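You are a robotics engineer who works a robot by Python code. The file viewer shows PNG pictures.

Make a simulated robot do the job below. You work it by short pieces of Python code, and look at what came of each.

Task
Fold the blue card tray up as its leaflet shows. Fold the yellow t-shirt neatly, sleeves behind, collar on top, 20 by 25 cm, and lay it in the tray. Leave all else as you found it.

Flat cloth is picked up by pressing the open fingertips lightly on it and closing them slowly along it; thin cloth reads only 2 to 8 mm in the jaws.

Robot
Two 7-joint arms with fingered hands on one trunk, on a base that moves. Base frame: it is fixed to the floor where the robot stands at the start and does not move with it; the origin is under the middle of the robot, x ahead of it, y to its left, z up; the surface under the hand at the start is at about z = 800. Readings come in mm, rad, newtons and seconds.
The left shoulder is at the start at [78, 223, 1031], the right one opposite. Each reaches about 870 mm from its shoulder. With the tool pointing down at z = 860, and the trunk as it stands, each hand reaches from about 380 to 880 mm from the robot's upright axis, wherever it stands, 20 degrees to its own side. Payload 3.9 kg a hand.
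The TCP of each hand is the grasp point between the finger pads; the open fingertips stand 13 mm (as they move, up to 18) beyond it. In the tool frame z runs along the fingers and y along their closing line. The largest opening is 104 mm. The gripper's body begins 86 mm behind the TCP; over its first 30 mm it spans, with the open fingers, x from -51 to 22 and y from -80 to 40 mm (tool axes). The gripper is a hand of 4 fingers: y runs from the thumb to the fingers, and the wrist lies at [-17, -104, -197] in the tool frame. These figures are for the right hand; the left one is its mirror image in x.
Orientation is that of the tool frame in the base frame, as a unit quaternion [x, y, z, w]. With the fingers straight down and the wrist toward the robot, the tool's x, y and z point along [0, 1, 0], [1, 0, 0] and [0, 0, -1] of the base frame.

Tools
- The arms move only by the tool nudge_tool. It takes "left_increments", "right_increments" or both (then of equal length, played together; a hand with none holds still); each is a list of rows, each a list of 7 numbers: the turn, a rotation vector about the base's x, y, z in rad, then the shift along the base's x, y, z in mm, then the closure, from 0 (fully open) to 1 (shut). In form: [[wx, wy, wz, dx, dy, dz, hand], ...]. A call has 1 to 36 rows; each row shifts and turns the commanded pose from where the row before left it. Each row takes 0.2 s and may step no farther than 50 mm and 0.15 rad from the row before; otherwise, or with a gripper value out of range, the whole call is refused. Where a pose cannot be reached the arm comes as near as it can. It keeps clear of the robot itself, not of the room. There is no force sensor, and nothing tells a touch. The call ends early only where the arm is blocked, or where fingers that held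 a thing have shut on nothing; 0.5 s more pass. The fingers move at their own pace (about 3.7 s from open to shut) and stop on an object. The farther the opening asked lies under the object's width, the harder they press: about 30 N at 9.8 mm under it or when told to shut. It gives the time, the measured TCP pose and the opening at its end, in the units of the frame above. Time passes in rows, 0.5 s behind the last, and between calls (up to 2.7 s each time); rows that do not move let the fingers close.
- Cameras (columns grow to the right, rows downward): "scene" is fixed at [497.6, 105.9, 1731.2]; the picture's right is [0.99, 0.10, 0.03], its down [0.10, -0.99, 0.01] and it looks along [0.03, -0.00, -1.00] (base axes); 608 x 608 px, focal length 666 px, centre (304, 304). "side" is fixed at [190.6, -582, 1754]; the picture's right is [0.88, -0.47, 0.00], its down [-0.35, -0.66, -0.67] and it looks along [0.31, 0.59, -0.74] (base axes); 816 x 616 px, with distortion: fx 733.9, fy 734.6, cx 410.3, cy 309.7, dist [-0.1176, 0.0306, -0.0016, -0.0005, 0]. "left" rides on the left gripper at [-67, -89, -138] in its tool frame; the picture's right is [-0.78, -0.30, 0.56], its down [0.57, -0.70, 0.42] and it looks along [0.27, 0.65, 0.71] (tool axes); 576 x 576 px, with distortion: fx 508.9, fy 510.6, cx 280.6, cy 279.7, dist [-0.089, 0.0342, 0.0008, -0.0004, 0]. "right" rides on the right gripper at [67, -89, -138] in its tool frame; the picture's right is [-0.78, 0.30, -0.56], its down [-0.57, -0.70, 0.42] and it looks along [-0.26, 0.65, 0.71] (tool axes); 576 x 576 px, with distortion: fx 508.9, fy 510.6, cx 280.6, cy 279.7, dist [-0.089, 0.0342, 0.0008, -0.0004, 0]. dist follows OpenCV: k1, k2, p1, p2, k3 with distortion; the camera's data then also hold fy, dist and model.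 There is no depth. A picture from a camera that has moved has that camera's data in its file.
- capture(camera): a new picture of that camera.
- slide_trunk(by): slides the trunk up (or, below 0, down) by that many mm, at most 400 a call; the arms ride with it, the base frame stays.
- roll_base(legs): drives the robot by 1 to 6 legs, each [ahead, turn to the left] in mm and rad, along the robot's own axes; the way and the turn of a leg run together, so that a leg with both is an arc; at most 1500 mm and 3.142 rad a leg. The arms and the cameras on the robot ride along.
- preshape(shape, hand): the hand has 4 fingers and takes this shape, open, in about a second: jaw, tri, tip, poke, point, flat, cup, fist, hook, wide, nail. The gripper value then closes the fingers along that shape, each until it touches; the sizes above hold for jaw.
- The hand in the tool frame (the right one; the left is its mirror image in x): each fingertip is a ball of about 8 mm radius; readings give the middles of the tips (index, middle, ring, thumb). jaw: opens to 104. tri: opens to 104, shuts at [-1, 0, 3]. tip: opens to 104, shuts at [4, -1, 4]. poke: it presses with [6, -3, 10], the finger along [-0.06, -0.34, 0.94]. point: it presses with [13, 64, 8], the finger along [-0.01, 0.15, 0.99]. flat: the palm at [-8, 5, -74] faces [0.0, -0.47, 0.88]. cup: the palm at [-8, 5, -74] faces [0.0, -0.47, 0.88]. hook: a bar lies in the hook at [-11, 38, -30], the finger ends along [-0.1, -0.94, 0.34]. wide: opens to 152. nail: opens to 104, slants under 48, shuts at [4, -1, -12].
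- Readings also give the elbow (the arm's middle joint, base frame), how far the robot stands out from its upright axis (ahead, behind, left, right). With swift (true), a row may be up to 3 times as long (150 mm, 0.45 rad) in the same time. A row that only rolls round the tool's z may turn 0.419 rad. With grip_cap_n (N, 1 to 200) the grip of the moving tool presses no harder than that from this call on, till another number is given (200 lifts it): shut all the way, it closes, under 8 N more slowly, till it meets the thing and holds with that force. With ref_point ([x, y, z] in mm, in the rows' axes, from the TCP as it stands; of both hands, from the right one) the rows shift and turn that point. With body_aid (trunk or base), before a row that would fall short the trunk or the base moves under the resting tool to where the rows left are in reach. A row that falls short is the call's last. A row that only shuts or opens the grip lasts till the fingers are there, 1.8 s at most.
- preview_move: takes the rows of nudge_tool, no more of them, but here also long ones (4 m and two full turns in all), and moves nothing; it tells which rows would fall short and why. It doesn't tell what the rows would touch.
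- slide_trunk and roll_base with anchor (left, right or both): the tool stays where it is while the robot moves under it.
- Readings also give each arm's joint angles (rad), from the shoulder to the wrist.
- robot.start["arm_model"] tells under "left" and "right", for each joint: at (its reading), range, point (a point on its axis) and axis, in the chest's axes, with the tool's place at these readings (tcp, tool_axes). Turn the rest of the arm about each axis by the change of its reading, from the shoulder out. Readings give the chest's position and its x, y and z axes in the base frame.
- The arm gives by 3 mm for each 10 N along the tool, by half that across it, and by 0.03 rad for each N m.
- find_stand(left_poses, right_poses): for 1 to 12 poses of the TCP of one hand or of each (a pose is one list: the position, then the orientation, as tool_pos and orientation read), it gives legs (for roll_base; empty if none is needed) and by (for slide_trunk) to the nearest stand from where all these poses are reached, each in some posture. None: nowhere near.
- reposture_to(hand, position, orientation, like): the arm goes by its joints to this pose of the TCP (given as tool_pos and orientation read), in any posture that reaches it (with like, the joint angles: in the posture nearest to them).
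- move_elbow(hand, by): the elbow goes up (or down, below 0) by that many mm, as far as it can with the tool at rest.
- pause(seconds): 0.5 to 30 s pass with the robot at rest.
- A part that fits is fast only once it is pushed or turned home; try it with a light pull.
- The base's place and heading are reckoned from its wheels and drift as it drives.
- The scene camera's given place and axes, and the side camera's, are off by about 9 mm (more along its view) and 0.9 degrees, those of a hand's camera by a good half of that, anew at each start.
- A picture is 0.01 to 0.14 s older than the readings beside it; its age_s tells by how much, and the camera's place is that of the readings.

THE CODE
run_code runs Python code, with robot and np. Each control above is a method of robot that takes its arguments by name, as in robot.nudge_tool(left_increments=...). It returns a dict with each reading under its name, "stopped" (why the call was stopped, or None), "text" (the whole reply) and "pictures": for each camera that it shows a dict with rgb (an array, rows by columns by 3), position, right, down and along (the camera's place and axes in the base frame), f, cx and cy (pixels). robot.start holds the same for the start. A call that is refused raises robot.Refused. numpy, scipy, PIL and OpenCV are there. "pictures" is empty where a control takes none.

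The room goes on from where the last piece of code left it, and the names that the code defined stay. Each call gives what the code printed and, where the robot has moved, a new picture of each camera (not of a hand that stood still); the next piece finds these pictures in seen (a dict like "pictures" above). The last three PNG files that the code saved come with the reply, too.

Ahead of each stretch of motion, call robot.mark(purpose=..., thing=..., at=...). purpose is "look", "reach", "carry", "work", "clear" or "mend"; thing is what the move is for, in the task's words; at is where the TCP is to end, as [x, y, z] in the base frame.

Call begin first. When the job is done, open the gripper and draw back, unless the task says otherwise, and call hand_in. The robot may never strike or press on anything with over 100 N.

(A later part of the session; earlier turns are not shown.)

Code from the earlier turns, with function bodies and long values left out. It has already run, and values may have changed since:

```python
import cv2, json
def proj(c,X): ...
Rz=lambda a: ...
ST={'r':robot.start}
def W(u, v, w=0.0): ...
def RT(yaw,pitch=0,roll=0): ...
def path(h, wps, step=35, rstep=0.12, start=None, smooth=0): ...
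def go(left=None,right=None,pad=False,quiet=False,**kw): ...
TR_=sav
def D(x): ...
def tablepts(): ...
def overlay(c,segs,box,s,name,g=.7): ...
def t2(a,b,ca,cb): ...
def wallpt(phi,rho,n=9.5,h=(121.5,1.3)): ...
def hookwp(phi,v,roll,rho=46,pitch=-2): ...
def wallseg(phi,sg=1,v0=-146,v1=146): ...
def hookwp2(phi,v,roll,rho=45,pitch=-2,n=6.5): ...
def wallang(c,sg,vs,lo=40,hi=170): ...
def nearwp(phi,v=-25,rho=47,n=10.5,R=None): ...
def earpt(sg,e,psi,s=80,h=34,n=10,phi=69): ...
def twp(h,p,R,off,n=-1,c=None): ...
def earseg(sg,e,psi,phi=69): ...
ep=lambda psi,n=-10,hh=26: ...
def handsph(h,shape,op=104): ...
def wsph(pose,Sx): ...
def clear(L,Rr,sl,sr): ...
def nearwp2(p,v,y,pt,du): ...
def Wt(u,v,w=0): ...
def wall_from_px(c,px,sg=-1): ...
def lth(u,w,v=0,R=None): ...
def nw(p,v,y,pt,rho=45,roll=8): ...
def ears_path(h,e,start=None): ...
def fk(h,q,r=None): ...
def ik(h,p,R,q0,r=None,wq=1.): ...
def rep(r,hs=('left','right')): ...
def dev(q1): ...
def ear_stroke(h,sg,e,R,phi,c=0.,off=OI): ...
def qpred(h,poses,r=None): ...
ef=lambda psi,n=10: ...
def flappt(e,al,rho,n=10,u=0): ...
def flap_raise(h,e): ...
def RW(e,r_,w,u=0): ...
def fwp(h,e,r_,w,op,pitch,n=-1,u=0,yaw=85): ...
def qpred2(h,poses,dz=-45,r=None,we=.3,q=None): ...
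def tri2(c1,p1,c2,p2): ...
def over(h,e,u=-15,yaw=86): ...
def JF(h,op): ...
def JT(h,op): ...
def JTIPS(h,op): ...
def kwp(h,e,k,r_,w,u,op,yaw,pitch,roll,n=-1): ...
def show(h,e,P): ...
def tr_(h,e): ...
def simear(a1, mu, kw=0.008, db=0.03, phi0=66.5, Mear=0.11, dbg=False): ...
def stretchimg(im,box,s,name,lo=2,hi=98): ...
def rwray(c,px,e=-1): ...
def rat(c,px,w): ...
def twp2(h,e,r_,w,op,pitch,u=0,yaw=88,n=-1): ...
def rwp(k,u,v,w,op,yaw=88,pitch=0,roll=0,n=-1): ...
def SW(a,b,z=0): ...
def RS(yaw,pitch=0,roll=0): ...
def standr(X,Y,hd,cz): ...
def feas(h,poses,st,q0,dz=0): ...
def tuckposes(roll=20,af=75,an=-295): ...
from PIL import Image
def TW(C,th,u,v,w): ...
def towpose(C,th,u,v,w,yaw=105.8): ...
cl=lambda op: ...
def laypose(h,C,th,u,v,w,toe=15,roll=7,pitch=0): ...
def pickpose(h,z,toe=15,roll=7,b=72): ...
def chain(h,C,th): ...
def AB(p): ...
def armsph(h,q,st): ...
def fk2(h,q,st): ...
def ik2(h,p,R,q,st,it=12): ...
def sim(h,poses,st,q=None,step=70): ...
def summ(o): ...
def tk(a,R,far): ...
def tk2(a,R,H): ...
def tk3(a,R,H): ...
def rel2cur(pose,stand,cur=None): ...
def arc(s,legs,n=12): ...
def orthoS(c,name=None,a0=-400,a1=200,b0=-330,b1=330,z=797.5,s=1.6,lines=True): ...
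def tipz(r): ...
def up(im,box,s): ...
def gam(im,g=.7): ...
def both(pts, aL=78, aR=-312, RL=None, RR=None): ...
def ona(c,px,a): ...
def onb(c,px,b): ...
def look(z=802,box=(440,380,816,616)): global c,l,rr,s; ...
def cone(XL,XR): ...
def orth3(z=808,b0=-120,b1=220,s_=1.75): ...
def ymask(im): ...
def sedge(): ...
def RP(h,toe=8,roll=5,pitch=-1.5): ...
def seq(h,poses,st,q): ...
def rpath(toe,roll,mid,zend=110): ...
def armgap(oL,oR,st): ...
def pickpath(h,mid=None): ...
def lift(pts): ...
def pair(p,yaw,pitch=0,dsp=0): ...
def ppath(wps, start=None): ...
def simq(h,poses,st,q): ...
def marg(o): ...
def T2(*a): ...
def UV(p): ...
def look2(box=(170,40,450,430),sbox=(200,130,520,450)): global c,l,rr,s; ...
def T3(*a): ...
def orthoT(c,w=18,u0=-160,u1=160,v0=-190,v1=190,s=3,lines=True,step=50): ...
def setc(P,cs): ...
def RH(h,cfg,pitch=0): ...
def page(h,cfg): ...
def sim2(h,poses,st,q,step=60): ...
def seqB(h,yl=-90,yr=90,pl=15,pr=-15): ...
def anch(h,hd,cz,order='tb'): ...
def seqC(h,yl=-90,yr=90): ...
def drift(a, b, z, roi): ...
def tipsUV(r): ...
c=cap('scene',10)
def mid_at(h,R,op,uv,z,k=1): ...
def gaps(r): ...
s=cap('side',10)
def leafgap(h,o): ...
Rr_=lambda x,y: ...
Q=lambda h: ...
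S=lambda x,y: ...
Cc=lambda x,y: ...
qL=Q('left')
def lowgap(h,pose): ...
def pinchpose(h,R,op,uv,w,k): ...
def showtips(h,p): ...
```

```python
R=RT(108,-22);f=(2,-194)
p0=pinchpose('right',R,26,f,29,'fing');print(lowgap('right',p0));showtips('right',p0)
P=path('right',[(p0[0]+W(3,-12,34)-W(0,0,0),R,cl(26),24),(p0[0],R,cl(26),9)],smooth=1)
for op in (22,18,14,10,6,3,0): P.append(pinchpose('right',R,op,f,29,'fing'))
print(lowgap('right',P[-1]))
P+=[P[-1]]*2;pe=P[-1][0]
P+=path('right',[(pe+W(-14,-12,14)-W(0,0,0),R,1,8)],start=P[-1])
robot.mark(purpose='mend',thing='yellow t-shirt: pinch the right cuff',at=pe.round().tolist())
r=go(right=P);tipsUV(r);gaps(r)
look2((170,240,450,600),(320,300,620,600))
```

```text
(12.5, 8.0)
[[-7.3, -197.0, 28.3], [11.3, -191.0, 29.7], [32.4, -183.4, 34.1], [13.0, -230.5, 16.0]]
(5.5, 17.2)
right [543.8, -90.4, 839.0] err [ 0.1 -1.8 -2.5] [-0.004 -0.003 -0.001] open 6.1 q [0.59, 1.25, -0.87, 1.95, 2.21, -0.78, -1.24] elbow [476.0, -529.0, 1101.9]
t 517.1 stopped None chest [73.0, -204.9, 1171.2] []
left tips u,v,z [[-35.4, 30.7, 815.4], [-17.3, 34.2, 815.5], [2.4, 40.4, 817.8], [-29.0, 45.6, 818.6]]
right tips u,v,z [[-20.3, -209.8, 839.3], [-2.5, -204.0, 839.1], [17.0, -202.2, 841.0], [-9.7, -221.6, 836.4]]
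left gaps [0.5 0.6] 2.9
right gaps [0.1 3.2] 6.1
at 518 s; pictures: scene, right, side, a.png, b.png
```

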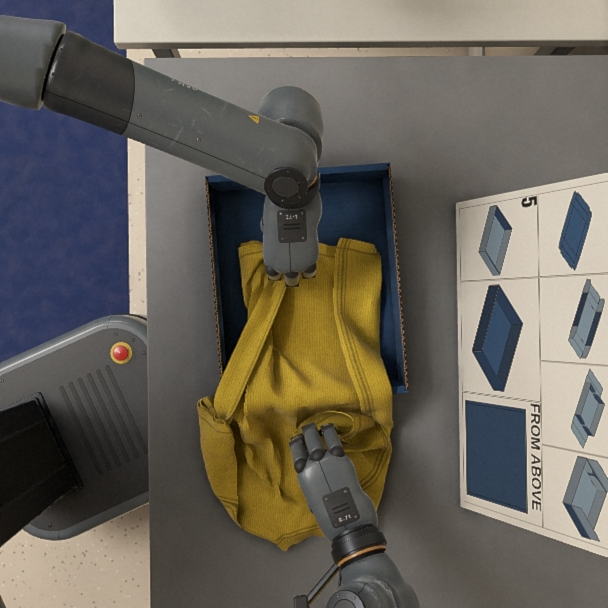

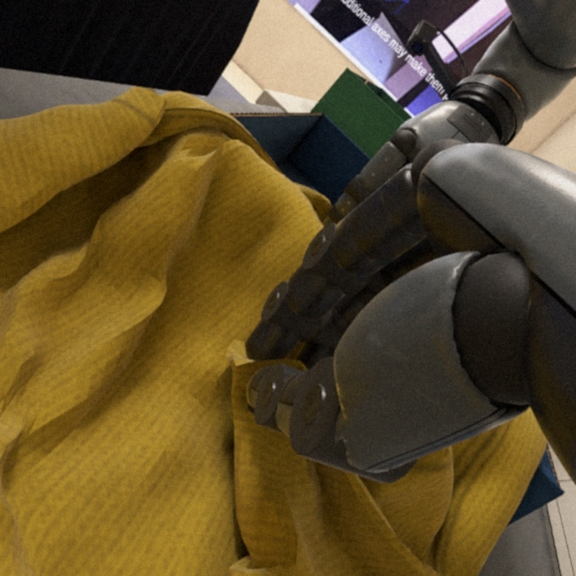

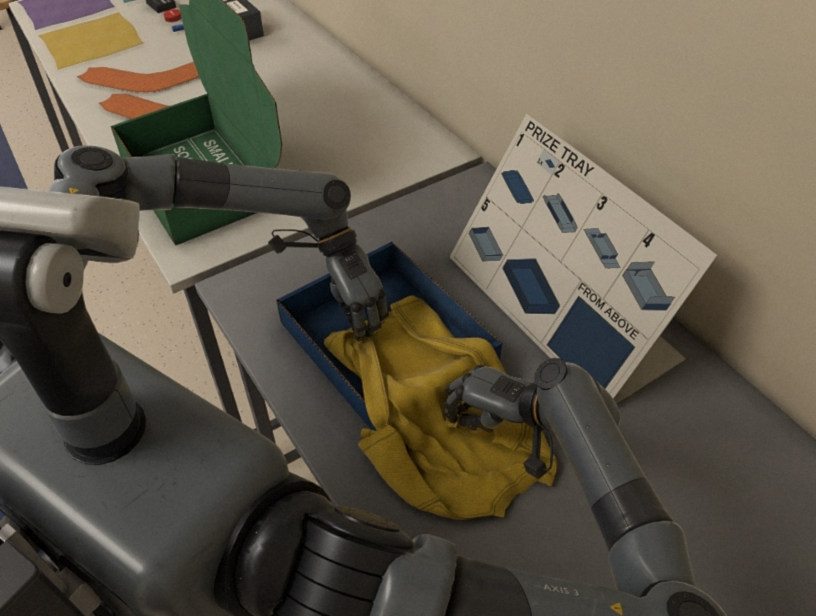

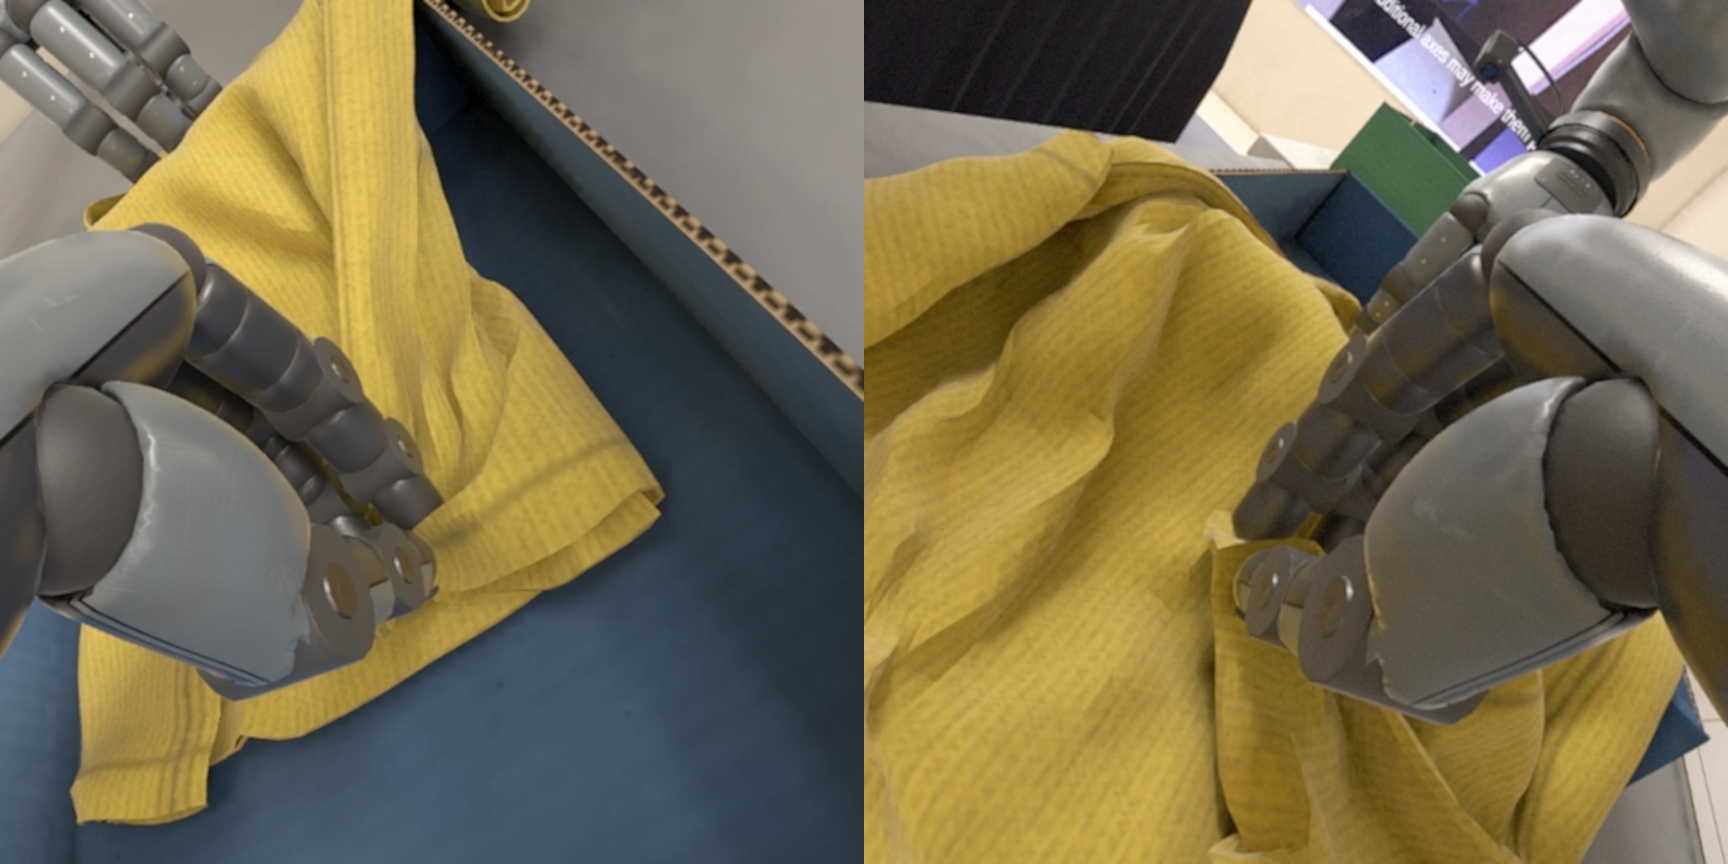

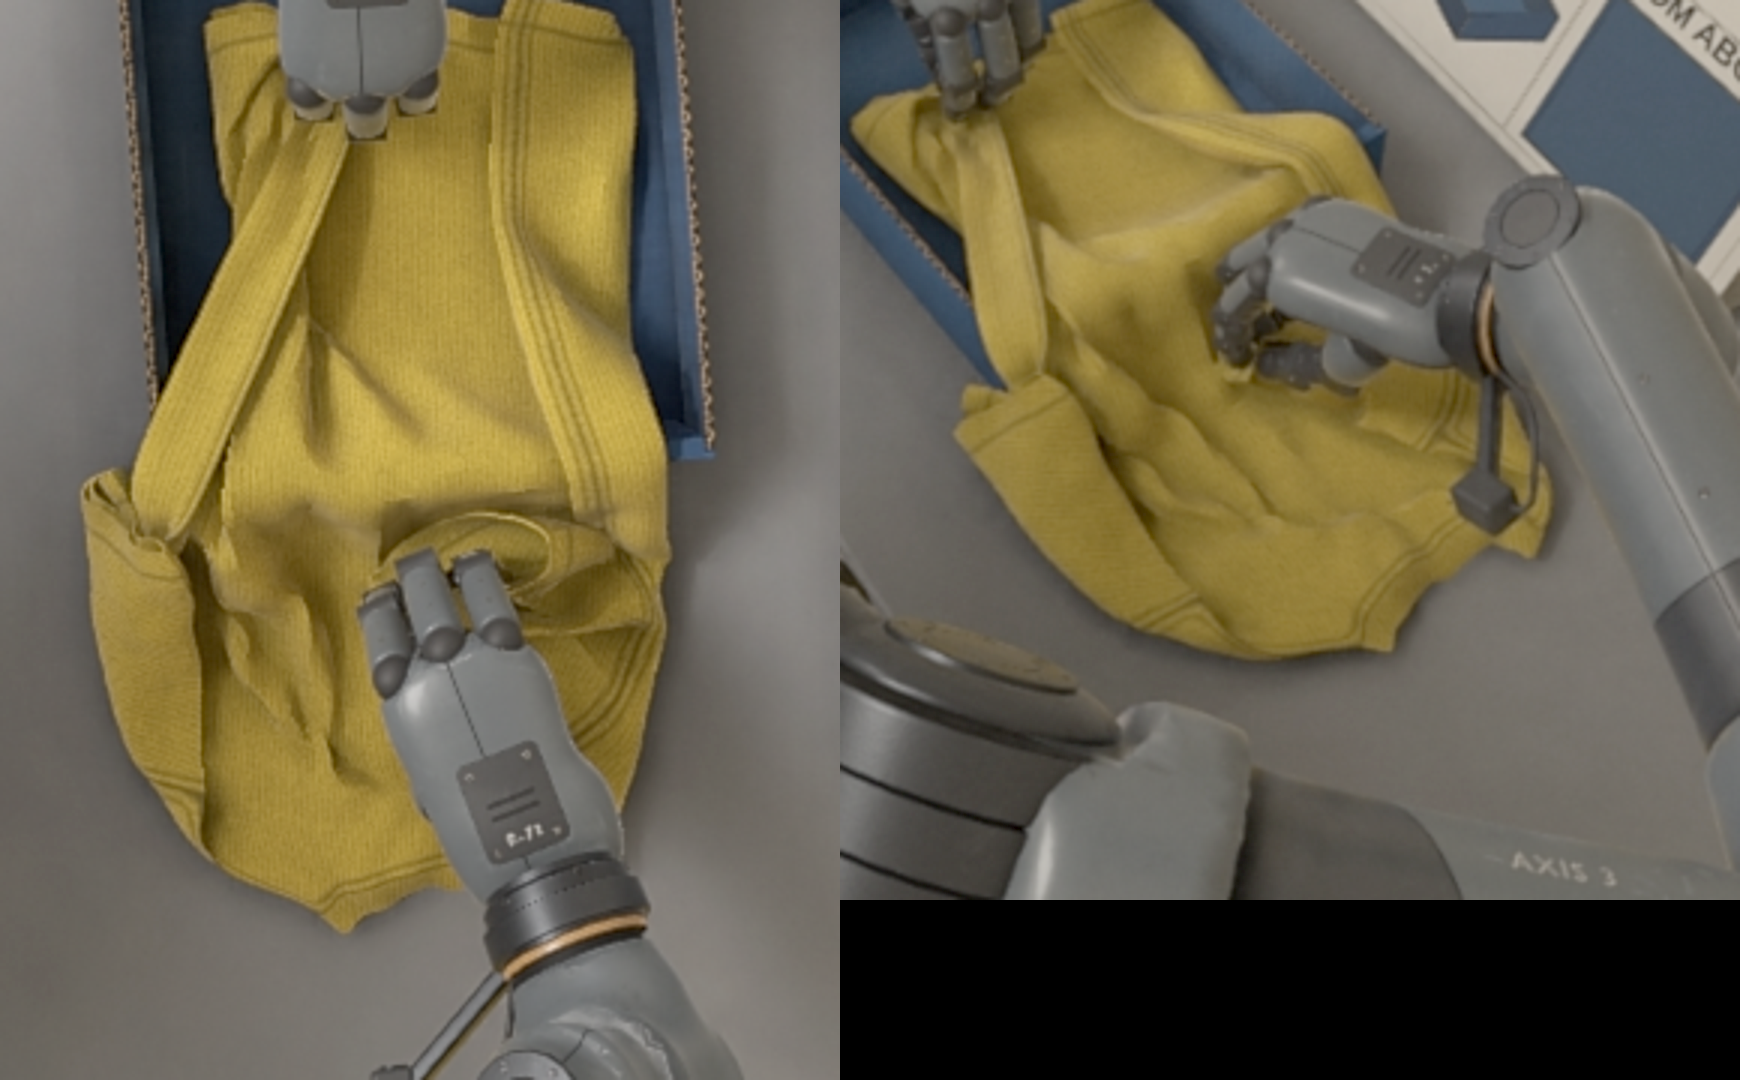

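```python
P=path('right',[(W(-42,-243,38),RT(120,-18),1,9)])
robot.mark(purpose='mend',thing='yellow t-shirt: lay the right sleeve flat on the back',at=W(-42,-243,38).round().tolist())
r=go(right=P);gaps(r)
look2((170,240,450,600),(320,300,620,600))
Image.fromarray(gam(orthoT(c,25,-190,150,-400,80,s=2.6,step=20))).save('c.png')
```

```text
right [515.3, -121.3, 832.6] err [ 0.1 -1.3 -2.8] [-0.003  0.002  0.002] open 6.1 q [0.59, 1.27, -0.87, 1.98, 2.2, -0.95, -1.33] elbow [475.0, -532.3, 1107.0]
t 519.0 stopped None chest [73.0, -204.8, 1171.2] []
left gaps [0.5 0.6] 2.9
right gaps [0.1 3.2] 6.1
at 519 s; pictures: scene, right, side, a.png, b.png, c.png
```

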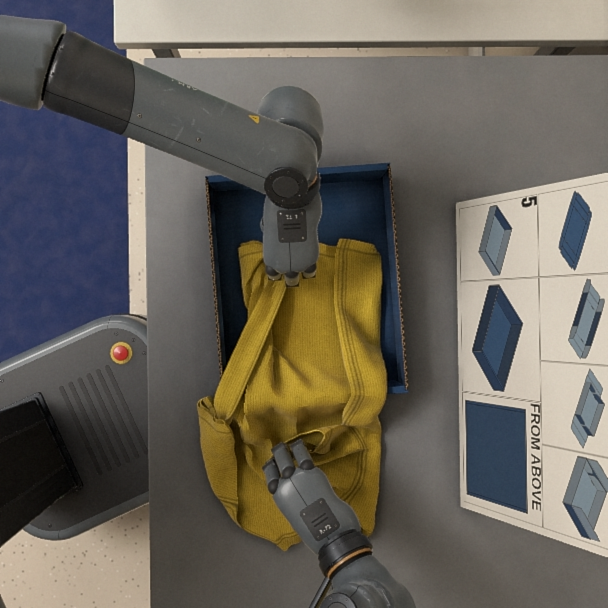

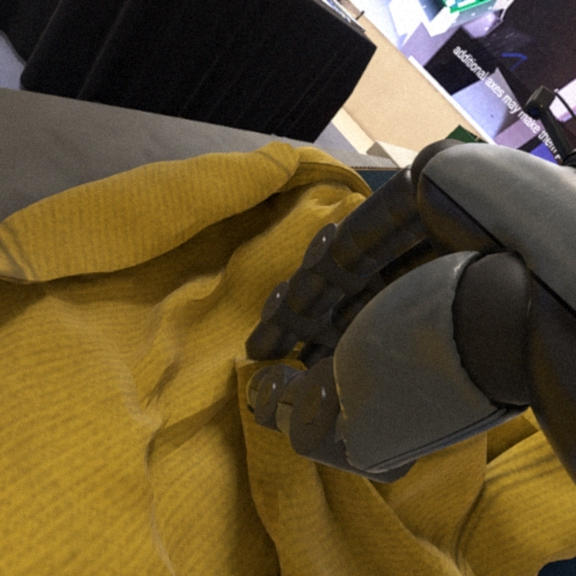

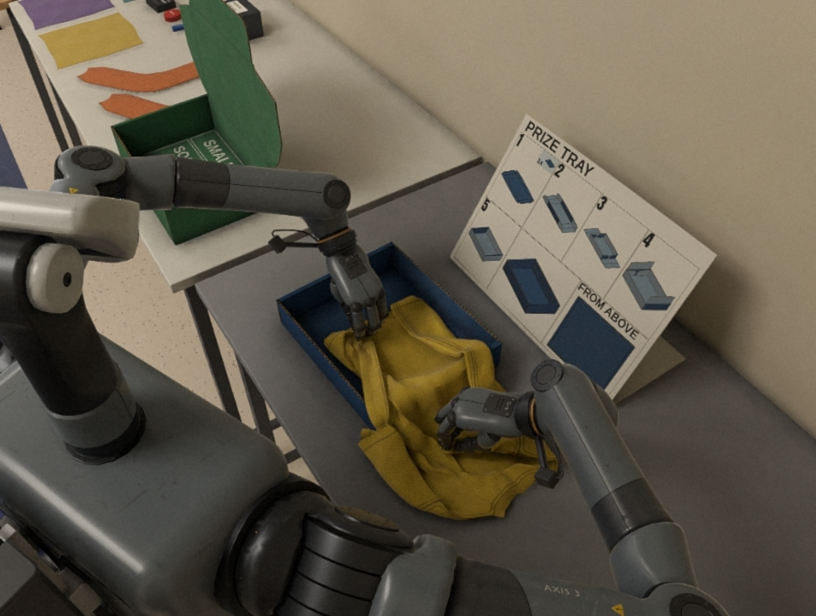

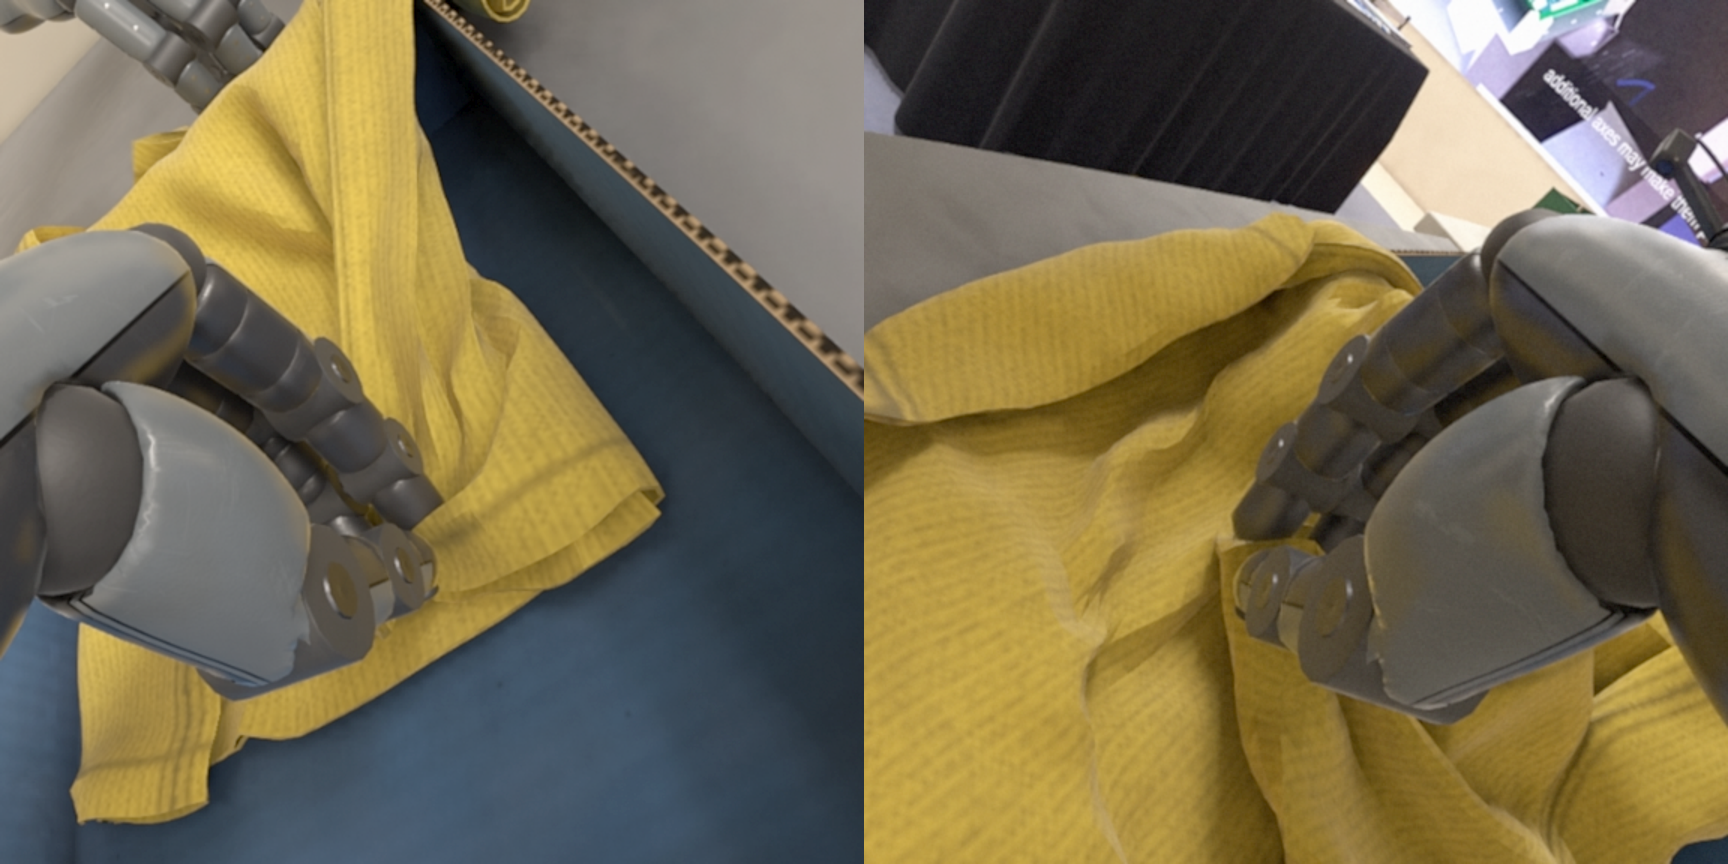

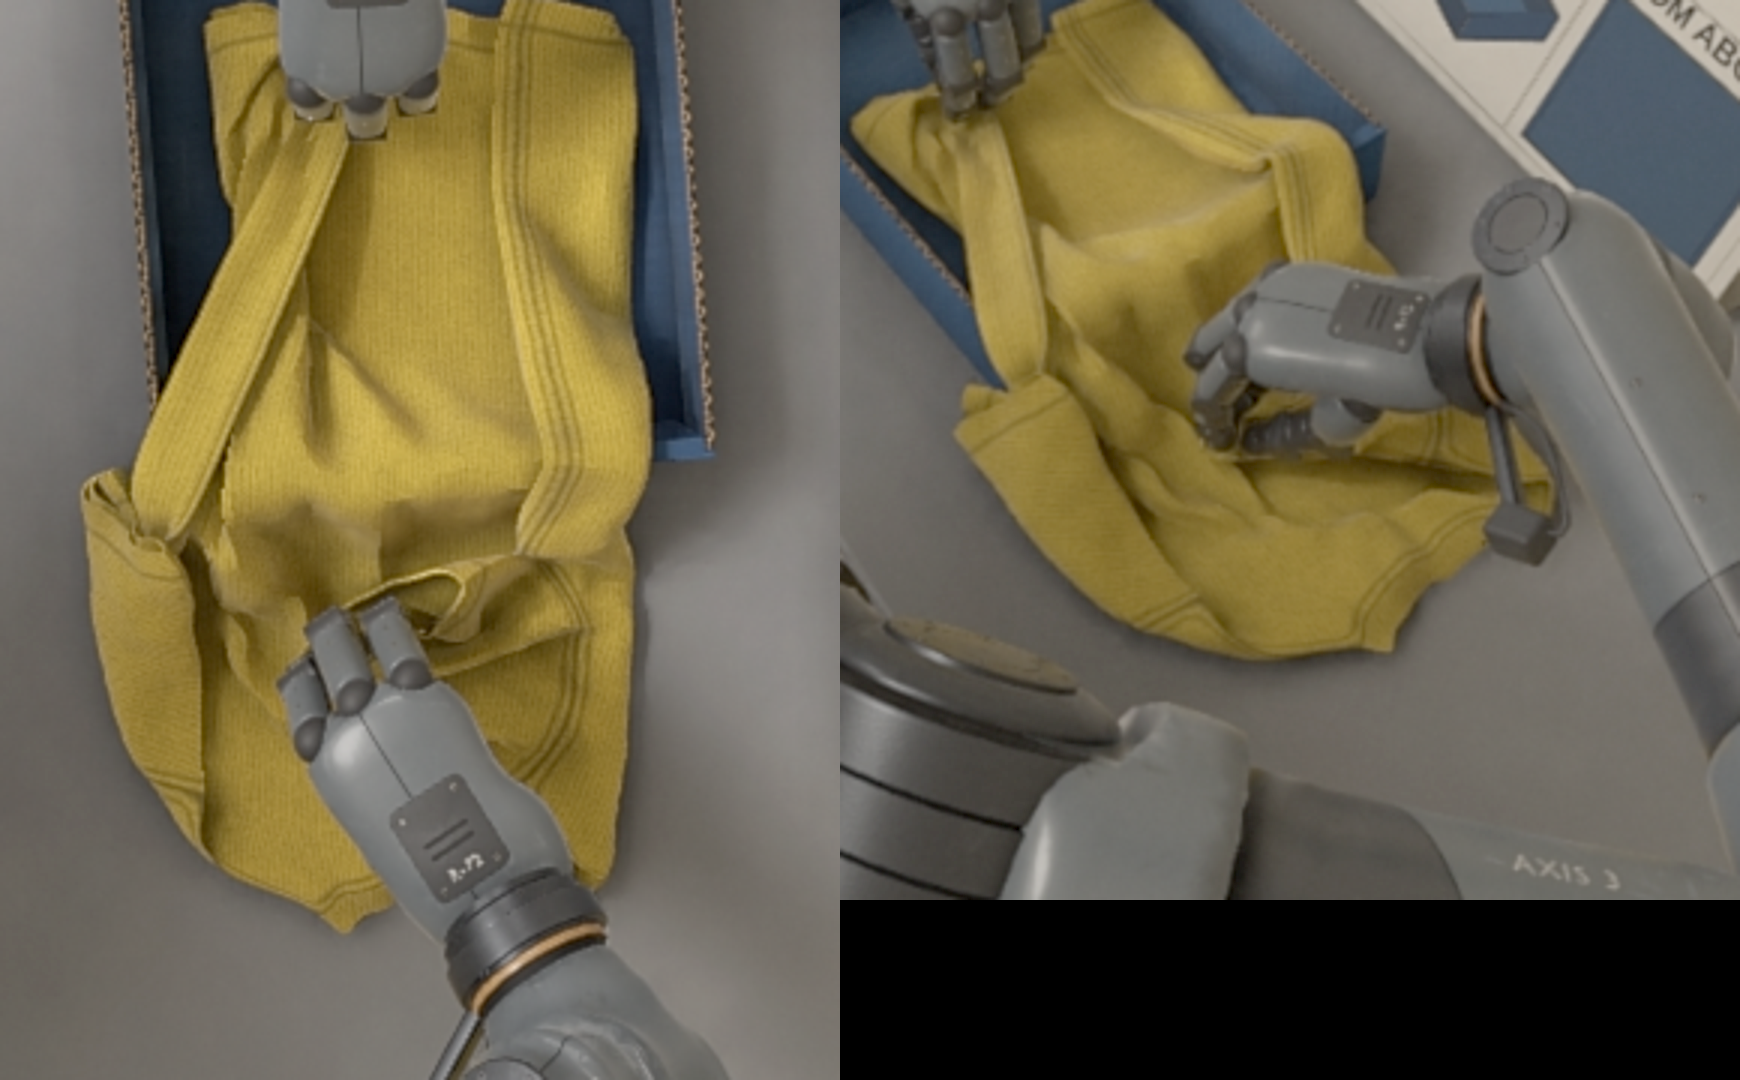

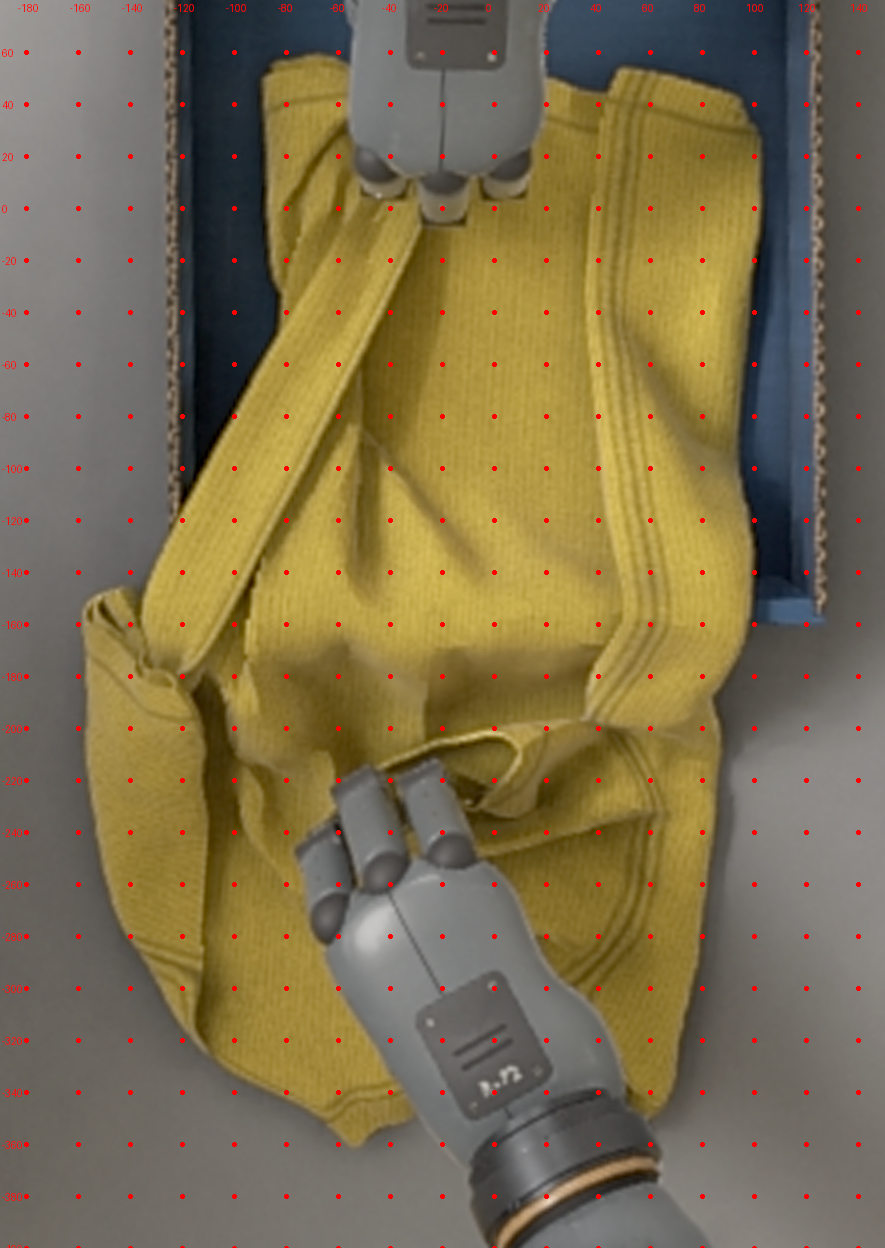

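```python
from scipy import ndimage as ndi
def surf_ortho(cam,wf,u0,u1,v0,v1,s=3):
    us=np.arange(u0,u1,1/s);vs=np.arange(v1,v0,-1/s);U,V=np.meshgrid(us,vs)
    Pp=TR_['C']+np.stack([U,V,wf(V)],-1)@Rz(np.radians(TR_['th'])).T
    uv=proj(cam,Pp).astype(np.float32);return cv2.remap(cam['rgb'],uv[...,0],uv[...,1],cv2.INTER_CUBIC)
wf=lambda V:np.interp(V,[-400,-215,-175,-160,-146,-60,100],[4,8,45,65,65,6,6])
I=surf_ortho(c,wf,-160,130,-380,70,3).astype(float).mean(2)
hp=ndi.gaussian_filter(I,1.2)-ndi.gaussian_filter(I,5)
hp=hp/(ndi.gaussian_filter(np.abs(hp),12)+.3)
Image.fromarray(np.clip(128+60*ndi.gaussian_filter(hp,(3,0)),0,255).astype(np.uint8)).save('a.png')
def wale(I,x,y,n=48):
    p=I[y-n:y+n,x-n:x+n];p=(p-ndi.gaussian_filter(p,5))*np.outer(np.hanning(2*n),np.hanning(2*n))
    F=np.abs(np.fft.fftshift(np.fft.fft2(p,(512,512))));fy,fx=np.mgrid[-256:256,-256:256]/512
    rr_=np.hypot(fx,fy);F[(rr_<1/20)|(rr_>1/7)|(fx<=0)]=0;i=np.unravel_index(F.argmax(),F.shape)
    return round(float(np.degrees(np.arctan2(fy[i],fx[i]))),1),round(1/rr_[i]/3,2)
for v in (30,0,-30,-60,-90,-120,-150): print(v,[wale(I,(u+160)*3,(70-v)*3) for u in (-70,-25,0,20,80)])
```

```text
30 [(38.7, np.float64(6.66)), (1.7, np.float64(5.17)), (53.8, np.float64(5.3)), (13.5, np.float64(6.64)), (-74.4, np.float64(6.57))]
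0 [(13.5, np.float64(6.64)), (-15.4, np.float64(5.67)), (87.8, np.float64(6.56)), (0.0, np.float64(3.28)), (4.1, np.float64(3.04))]
-30 [(32.5, np.float64(6.54)), (8.6, np.float64(5.11)), (2.2, np.float64(3.34)), (2.2, np.float64(3.28)), (9.5, np.float64(3.12))]
-60 [(29.4, np.float64(3.1)), (3.3, np.float64(3.28)), (3.4, np.float64(3.34)), (4.4, np.float64(3.27)), (8.7, np.float64(3.24))]
-90 [(25.8, np.float64(5.3)), (2.2, np.float64(3.22)), (3.3, np.float64(3.28)), (3.3, np.float64(3.28)), (-69.4, np.float64(6.66))]
-120 [(30.1, np.float64(4.76)), (0.0, np.float64(2.94)), (-2.1, np.float64(3.16)), (1.0, np.float64(3.1)), (-8.8, np.float64(2.91))]
-150 [(6.0, np.float64(2.98)), (-0.9, np.float64(2.75)), (0.0, np.float64(2.89)), (0.0, np.float64(2.94)), (3.2, np.float64(3.16))]
at 519 s; pictures: a.png
```

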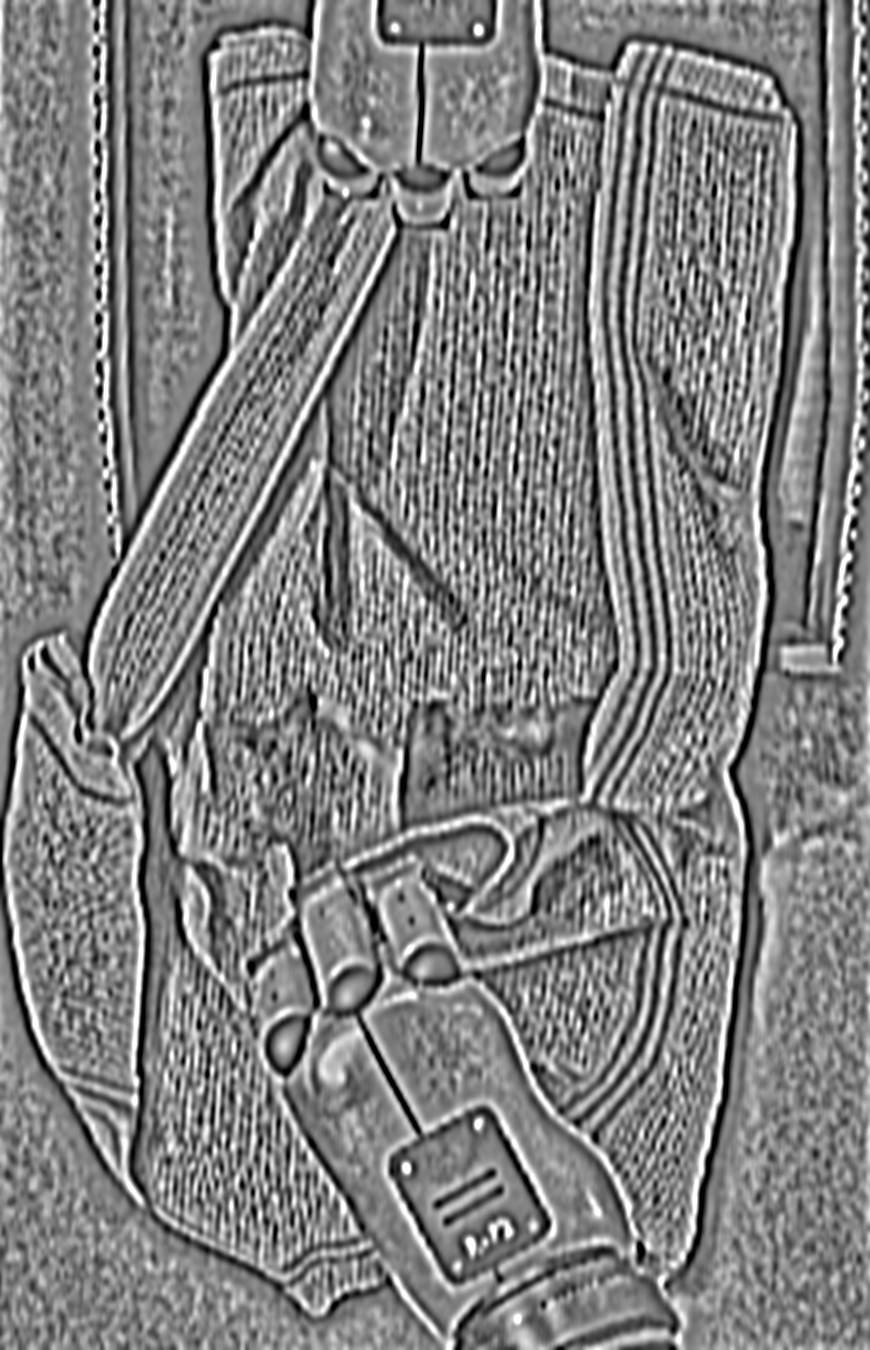

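```python
P=path('right',[(W(-36,-250,70),RT(122,-16),1,12),(W(-40,-256,105),RT(125,-14),1,12)])
robot.mark(purpose='mend',thing='yellow t-shirt: draw the right flap inward by its sleeve',at=W(-40,-256,105).round().tolist())
r=go(right=P);gaps(r)
look2((170,220,450,600),(320,270,620,600))
Image.fromarray(gam(orthoT(c,25,-190,150,-400,80,s=2.6,step=20))).save('c.png')
```

```text
right [518.2, -133.8, 899.7] err [-0.7 -1.2 -2.7] [-0.002  0.001  0.001] open 6.1 q [0.69, 1.38, -0.81, 2.07, 2.26, -1.08, -1.26] elbow [479.0, -539.1, 1146.0]
t 520.8 stopped None chest [73.1, -204.8, 1171.8] []
left gaps [0.5 0.6] 2.9
right gaps [0.1 3.2] 6.1
at 521 s; pictures: scene, right, side, a.png, b.png, c.png
```

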